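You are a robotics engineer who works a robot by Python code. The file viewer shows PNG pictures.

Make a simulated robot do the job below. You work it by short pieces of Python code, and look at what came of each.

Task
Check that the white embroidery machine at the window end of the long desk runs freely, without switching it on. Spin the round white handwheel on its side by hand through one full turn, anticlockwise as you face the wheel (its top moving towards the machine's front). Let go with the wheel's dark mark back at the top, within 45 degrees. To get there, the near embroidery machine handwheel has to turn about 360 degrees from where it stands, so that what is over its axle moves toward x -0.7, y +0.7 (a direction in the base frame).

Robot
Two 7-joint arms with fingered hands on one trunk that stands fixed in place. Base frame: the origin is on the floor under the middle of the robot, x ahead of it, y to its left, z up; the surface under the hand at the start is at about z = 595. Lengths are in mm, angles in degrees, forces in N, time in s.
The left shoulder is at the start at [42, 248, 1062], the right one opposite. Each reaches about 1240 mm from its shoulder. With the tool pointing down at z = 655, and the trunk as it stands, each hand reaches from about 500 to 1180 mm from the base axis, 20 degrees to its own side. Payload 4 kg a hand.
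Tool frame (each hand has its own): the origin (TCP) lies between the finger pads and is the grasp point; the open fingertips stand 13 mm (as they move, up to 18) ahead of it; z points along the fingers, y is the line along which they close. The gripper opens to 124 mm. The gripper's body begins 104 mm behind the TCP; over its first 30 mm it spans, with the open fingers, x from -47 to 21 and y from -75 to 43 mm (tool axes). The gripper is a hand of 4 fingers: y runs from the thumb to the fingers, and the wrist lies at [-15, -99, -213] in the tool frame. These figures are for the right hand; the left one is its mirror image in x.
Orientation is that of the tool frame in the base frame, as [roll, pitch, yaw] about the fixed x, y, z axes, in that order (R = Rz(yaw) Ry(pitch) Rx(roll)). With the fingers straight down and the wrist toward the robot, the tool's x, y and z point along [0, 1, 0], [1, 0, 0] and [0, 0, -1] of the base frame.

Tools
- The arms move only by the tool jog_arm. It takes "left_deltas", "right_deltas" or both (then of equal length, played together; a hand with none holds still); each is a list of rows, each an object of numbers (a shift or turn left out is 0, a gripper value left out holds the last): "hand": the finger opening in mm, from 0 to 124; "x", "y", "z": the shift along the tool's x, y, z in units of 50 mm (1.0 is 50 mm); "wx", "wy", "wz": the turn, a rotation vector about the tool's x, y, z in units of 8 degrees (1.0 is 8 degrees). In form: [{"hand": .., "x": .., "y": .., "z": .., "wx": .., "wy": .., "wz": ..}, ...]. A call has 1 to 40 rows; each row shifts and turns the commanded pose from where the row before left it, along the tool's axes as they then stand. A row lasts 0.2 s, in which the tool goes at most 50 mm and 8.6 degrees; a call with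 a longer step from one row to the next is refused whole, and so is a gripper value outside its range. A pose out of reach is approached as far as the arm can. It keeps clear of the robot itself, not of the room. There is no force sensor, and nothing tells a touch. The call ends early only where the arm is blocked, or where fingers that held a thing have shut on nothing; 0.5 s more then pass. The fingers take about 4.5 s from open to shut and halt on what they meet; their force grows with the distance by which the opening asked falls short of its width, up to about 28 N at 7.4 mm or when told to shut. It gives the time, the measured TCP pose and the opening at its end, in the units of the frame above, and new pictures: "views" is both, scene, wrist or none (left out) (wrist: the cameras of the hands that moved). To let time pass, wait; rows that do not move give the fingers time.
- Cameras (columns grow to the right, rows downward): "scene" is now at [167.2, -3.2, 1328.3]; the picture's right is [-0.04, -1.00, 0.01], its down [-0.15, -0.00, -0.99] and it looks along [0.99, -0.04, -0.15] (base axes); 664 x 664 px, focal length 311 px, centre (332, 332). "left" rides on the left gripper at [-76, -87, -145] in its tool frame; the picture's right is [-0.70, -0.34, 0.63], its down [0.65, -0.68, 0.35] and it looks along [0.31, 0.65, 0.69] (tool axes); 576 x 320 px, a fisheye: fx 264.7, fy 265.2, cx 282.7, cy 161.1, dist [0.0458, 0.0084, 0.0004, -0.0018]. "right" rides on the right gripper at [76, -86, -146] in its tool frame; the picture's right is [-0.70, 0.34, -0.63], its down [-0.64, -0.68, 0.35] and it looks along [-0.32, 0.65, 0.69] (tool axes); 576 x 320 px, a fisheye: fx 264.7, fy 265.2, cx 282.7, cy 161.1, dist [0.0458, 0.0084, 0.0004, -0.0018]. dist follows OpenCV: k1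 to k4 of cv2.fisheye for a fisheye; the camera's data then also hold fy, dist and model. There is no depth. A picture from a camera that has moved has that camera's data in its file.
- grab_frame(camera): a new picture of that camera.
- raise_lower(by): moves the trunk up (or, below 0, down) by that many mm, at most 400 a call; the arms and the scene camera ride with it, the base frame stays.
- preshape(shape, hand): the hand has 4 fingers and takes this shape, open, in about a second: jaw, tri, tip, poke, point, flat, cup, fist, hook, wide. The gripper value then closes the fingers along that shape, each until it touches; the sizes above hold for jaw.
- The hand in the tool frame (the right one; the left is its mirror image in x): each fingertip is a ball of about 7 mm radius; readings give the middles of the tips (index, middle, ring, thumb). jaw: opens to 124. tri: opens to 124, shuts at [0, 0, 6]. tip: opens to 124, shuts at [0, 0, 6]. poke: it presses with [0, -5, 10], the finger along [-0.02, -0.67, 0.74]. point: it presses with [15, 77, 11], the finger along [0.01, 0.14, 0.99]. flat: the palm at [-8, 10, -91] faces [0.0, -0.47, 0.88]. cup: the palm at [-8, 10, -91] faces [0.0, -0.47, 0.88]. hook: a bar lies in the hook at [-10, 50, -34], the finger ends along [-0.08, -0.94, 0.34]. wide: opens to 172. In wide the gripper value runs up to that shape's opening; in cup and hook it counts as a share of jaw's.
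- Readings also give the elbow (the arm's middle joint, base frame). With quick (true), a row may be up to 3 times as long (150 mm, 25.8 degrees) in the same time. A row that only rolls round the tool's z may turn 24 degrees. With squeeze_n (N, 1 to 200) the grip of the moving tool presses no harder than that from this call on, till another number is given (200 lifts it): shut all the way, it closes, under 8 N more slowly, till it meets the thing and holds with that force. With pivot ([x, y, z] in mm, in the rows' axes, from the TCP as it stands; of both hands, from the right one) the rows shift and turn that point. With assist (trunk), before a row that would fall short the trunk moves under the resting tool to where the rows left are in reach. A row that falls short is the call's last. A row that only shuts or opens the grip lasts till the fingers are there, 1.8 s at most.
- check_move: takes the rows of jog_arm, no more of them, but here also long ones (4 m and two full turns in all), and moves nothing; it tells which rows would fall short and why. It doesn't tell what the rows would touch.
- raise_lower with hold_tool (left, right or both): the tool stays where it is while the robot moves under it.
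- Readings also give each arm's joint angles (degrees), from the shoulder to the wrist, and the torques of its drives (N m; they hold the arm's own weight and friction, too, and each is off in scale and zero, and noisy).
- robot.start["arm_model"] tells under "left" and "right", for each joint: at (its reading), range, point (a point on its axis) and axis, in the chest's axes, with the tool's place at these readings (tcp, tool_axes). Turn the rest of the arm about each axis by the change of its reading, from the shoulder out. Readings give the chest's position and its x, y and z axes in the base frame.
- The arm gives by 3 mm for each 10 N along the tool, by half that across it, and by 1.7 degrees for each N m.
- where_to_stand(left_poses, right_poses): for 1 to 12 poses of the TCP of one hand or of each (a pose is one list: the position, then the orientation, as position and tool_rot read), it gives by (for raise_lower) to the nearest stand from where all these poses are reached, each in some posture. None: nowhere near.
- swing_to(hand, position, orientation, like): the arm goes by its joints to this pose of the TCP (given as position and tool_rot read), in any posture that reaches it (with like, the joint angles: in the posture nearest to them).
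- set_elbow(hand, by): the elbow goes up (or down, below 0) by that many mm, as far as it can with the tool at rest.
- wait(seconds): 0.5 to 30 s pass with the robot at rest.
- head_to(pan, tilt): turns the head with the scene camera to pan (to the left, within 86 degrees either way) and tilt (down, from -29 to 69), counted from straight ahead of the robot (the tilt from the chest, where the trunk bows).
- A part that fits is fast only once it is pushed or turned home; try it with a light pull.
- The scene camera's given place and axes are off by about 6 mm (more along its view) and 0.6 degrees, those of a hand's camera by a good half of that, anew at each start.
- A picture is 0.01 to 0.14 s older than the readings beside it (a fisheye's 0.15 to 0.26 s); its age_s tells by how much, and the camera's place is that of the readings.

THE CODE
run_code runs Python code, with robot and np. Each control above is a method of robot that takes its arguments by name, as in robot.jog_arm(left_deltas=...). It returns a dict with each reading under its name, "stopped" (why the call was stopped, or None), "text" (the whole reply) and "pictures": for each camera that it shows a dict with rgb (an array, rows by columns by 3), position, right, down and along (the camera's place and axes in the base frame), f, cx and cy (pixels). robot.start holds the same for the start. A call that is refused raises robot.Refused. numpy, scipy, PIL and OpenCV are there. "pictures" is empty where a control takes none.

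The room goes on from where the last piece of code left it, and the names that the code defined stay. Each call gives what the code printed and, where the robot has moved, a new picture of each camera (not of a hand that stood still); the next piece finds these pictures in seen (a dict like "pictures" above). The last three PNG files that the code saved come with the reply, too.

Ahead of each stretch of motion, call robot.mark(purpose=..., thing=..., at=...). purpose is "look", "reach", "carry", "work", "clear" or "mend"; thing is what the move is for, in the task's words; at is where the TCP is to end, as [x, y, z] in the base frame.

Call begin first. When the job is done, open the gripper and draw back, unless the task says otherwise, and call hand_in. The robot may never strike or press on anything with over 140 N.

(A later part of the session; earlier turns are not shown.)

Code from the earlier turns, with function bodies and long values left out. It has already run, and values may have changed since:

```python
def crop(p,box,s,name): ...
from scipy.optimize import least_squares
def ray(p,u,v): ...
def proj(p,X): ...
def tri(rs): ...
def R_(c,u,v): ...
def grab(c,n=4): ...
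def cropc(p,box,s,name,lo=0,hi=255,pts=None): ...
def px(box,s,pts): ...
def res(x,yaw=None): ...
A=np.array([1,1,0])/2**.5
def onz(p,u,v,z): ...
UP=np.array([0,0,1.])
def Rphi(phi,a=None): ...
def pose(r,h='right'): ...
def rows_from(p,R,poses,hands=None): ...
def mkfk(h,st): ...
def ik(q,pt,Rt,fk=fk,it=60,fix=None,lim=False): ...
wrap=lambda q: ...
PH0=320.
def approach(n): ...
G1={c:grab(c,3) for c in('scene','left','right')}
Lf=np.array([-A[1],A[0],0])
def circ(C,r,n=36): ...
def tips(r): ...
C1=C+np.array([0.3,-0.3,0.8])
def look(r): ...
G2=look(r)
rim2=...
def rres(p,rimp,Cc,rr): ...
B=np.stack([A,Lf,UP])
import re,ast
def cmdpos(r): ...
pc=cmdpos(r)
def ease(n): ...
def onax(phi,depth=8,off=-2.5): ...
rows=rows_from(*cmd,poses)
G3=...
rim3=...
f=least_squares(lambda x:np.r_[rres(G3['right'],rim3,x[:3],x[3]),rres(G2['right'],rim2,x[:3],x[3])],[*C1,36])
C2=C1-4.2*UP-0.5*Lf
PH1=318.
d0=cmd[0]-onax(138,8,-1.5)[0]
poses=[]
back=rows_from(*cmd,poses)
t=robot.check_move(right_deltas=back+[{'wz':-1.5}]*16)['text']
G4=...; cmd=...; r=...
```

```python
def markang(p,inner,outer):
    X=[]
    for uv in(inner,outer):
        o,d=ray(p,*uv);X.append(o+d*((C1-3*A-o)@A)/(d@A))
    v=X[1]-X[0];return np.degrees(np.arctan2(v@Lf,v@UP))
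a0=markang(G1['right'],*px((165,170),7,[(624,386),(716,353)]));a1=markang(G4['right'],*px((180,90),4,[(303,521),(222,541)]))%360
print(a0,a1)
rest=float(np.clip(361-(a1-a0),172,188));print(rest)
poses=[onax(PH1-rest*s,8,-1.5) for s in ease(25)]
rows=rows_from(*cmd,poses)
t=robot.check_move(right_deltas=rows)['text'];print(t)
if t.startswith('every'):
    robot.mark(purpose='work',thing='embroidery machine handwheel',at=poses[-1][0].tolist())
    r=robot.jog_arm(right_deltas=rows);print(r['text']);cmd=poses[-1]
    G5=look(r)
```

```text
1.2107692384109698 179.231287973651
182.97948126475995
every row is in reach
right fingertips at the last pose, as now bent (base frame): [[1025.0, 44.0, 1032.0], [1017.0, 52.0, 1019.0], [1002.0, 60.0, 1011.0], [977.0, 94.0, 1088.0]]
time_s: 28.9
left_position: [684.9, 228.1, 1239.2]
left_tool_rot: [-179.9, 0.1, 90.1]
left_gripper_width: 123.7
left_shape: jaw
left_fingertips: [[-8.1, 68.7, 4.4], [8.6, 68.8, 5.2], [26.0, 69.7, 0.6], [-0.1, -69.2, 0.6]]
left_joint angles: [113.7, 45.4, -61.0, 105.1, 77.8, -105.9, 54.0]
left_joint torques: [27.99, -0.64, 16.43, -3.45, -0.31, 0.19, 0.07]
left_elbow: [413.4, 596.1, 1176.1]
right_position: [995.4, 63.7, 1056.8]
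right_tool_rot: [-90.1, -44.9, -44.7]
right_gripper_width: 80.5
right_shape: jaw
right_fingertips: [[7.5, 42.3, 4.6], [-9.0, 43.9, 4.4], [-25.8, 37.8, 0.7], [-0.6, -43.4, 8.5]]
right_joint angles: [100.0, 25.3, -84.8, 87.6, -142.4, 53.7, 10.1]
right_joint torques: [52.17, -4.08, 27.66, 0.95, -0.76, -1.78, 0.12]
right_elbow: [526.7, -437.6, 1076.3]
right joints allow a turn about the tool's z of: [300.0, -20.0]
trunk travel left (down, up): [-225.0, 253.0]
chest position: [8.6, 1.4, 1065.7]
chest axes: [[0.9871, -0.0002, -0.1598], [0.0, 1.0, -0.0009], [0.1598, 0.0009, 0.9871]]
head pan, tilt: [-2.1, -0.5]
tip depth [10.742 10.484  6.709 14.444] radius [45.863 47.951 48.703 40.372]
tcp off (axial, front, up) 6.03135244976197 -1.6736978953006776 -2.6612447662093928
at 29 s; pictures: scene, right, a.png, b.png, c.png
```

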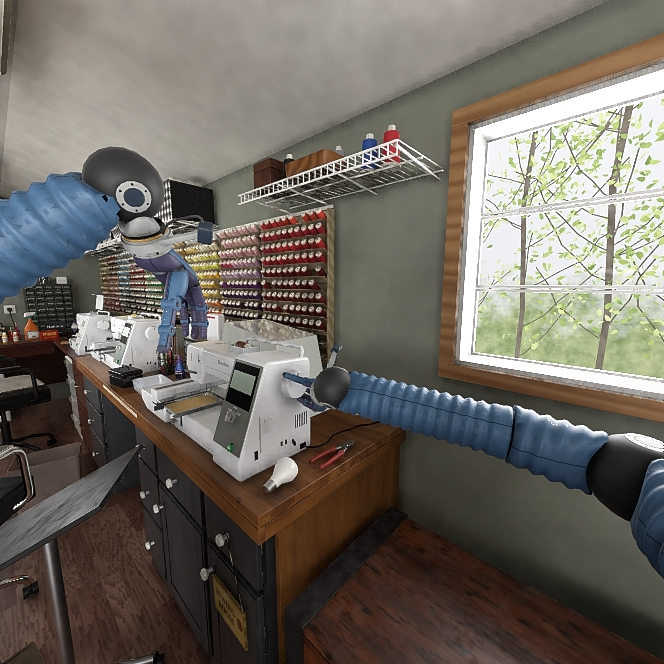

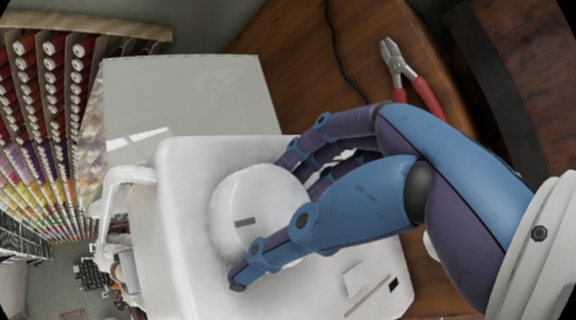

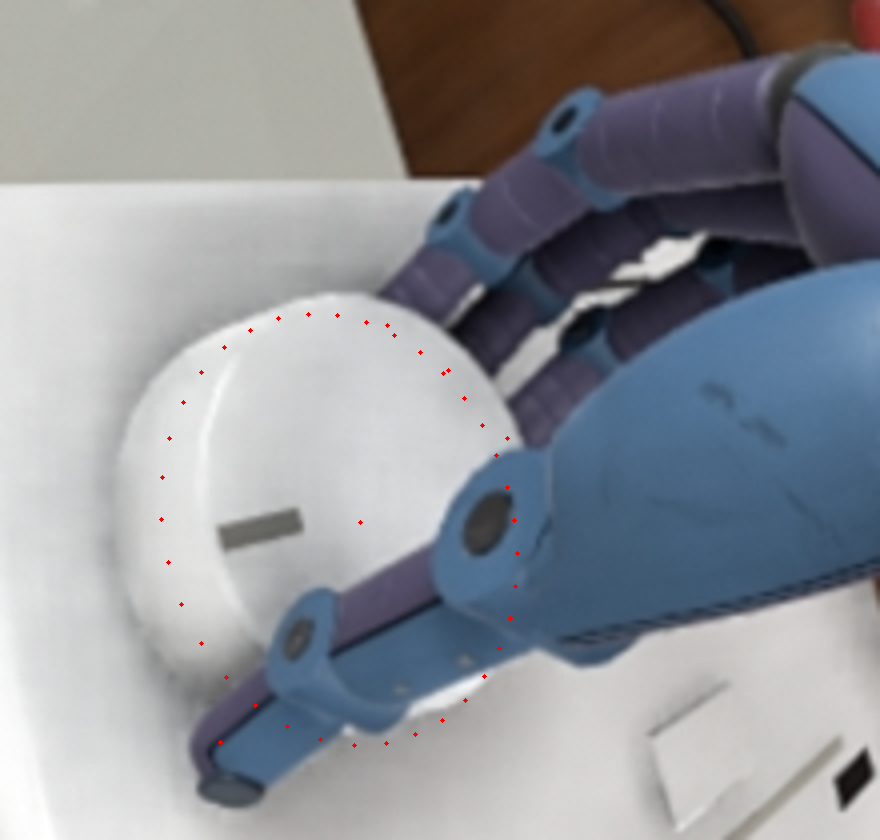

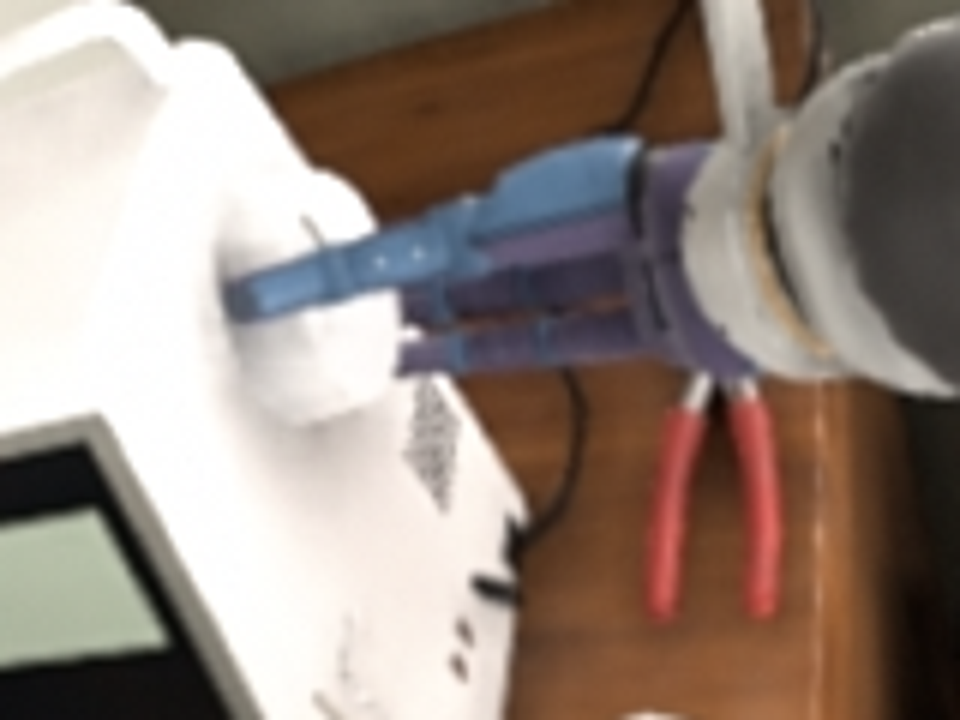

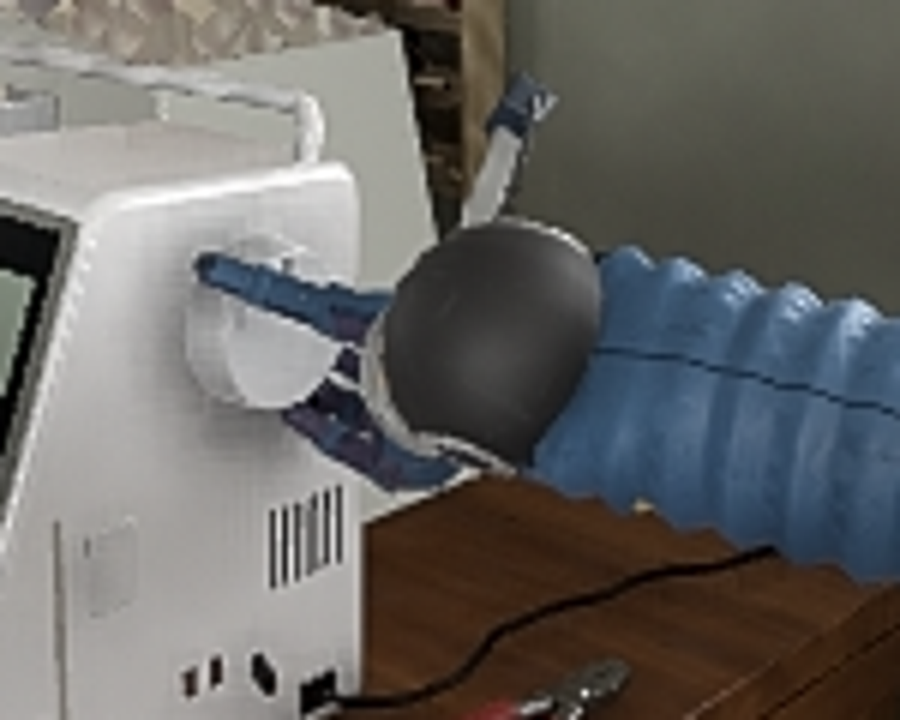

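```python
print('mark angle',markang(G5['right'],*px((180,90),4,[(302,519),(220,539)])))
rows=[{'hand':102}]+[{'z':z,'hand':124} for z in(-.15,-.35,-.55,-.65,-.6,-.45,-.25)]
t=robot.check_move(right_deltas=rows)['text'];print(t)
if t.startswith('every'):
    robot.mark(purpose='clear',thing='embroidery machine handwheel',at=(cmd[0]-150*A).tolist())
    r=robot.jog_arm(right_deltas=rows);print(r['text'])
    G6={c:grab(c,3) for c in('scene','left','right')}
    cropc(G6['scene'],(200,320,360,500),6,'a.png');cropc(G6['left'],(250,0,450,180),5,'b.png');cropc(G6['right'],(230,170,380,320),6,'c.png')
```

```text
mark angle 1.8747510816264652
every row is in reach
right fingertips at the last pose, as now bent (base frame): [[918.0, -62.0, 1031.0], [910.0, -54.0, 1019.0], [895.0, -46.0, 1011.0], [873.0, -13.0, 1087.0]]
time_s: 32.7
left_position: [684.9, 227.8, 1241.2]
left_tool_rot: [-179.9, 0.0, 90.0]
left_gripper_width: 123.7
left_shape: jaw
left_fingertips: [[-8.1, 68.7, 4.4], [8.6, 68.8, 5.2], [26.0, 69.7, 0.6], [-0.1, -69.2, 0.6]]
left_joint angles: [113.8, 45.4, -61.0, 105.0, 77.8, -105.9, 54.0]
left_joint torques: [28.08, -0.5, 16.17, -3.28, -0.34, 0.28, 0.04]
left_elbow: [413.4, 596.1, 1176.1]
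right_position: [891.9, -40.2, 1057.9]
right_tool_rot: [-89.9, -44.9, -45.2]
right_gripper_width: 116.0
right_shape: jaw
right_fingertips: [[7.8, 69.2, 5.6], [-8.3, 67.9, 5.2], [-25.7, 70.3, -0.2], [-0.9, -69.0, 0.4]]
right_joint angles: [100.1, 40.9, -84.5, 108.0, -142.7, 57.7, 13.5]
right_joint torques: [44.17, -0.64, 27.84, -0.29, -0.91, -0.5, 0.22]
right_elbow: [454.9, -559.2, 1073.3]
right joints allow a turn about the tool's z of: [310.0, -20.0]
trunk travel left (down, up): [-225.0, 253.0]
chest position: [8.5, 1.2, 1065.0]
chest axes: [[0.9872, -0.0003, -0.1597], [0.0002, 1.0, -0.0005], [0.1597, 0.0005, 0.9872]]
head pan, tilt: [-2.1, -0.5]
at 34 s; pictures: scene, right, a.png, b.png, c.png
```

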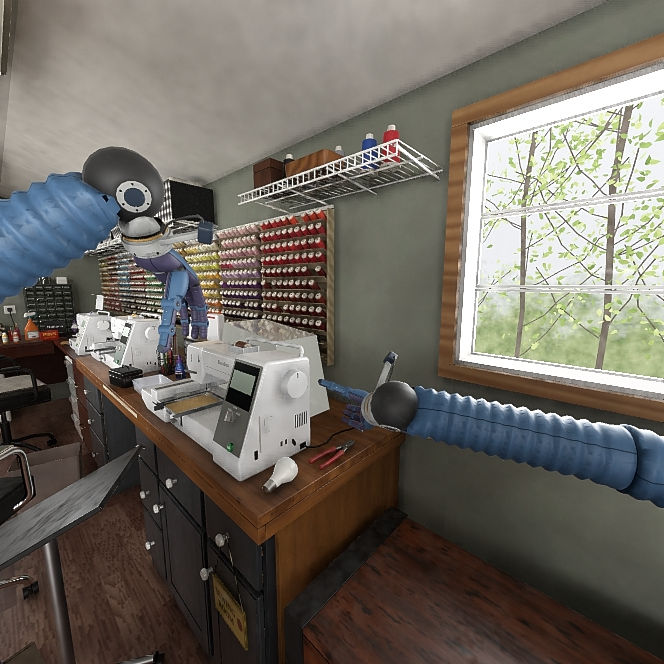

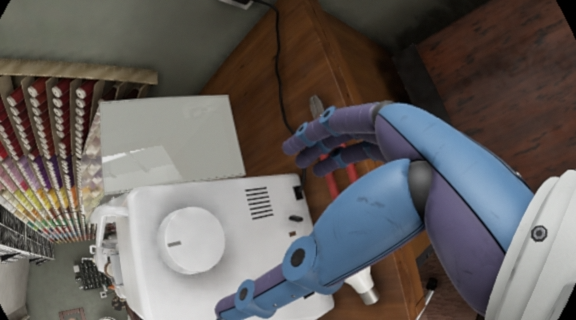

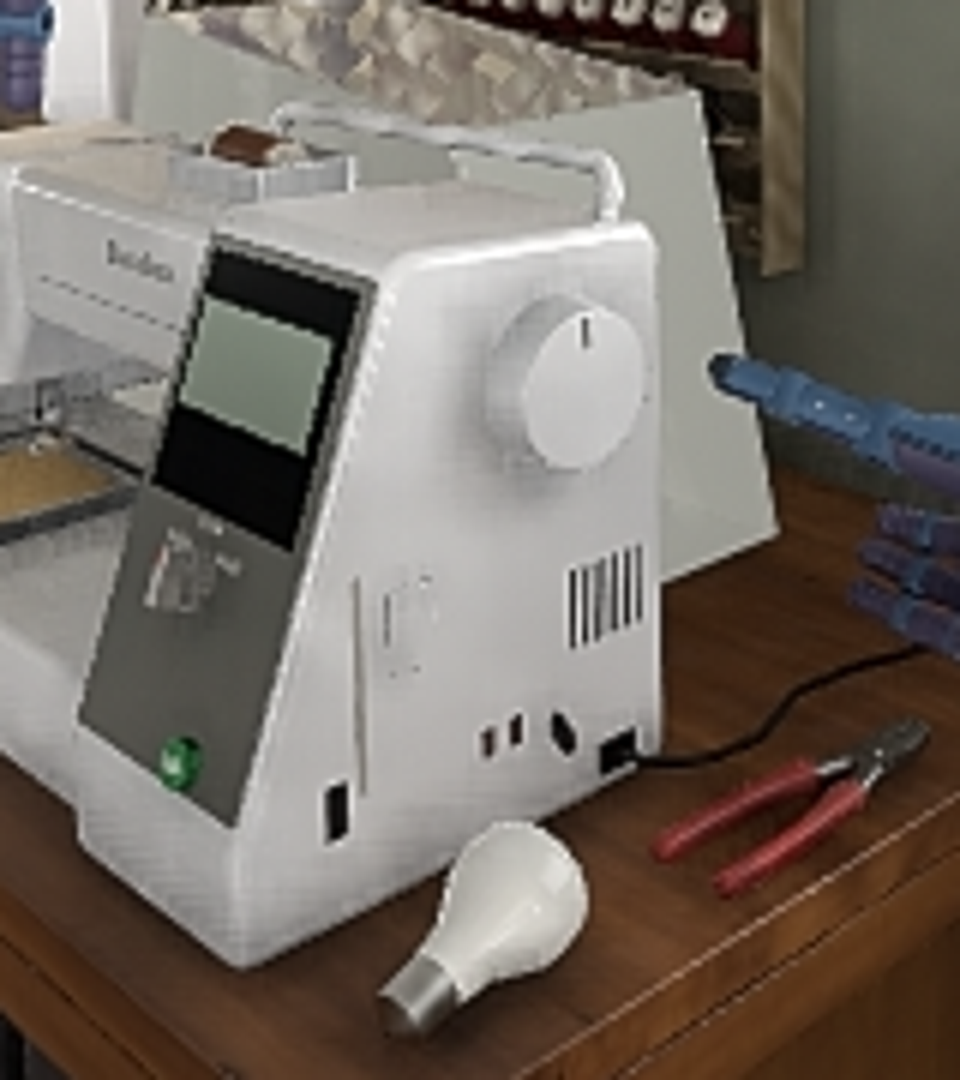

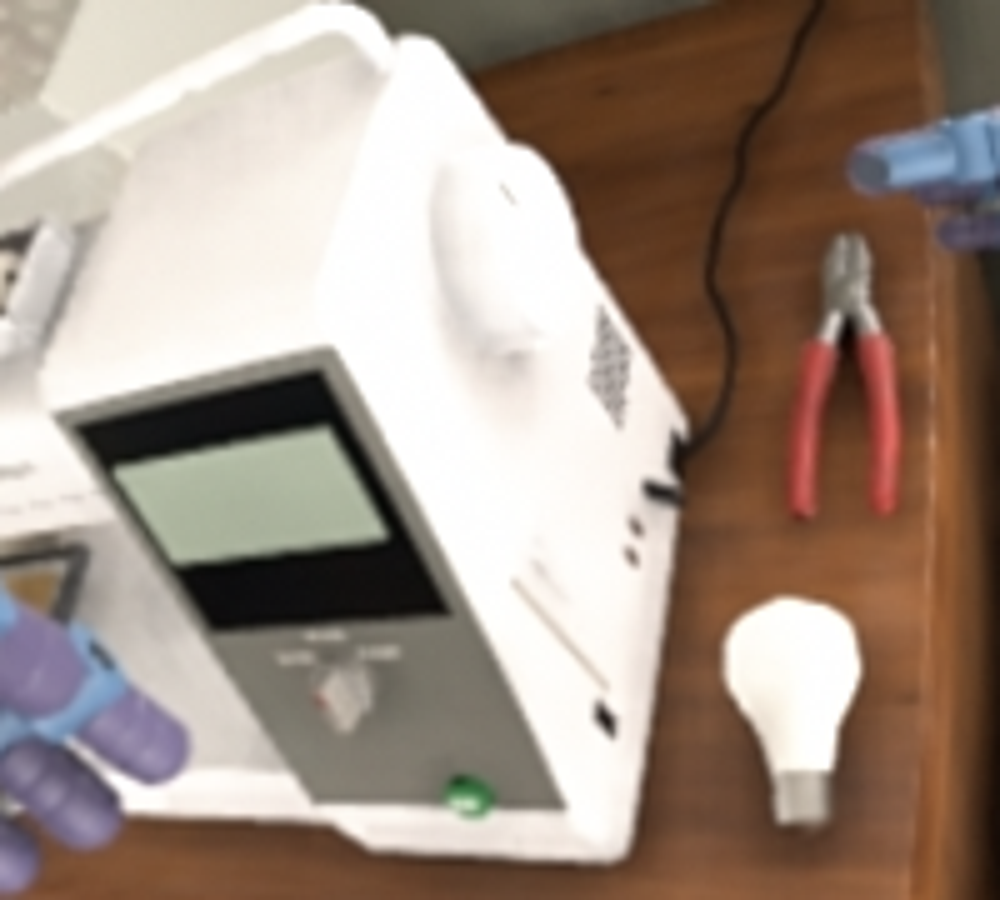

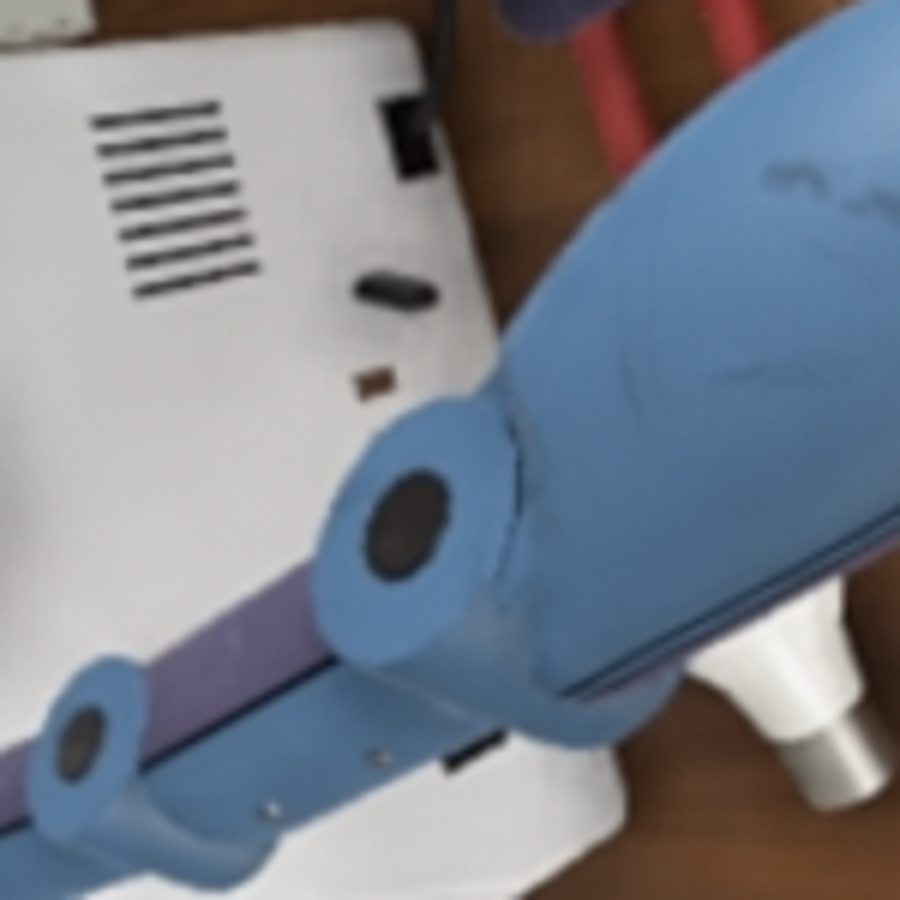

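Request:
hand_in()

```text
Handed in.
```

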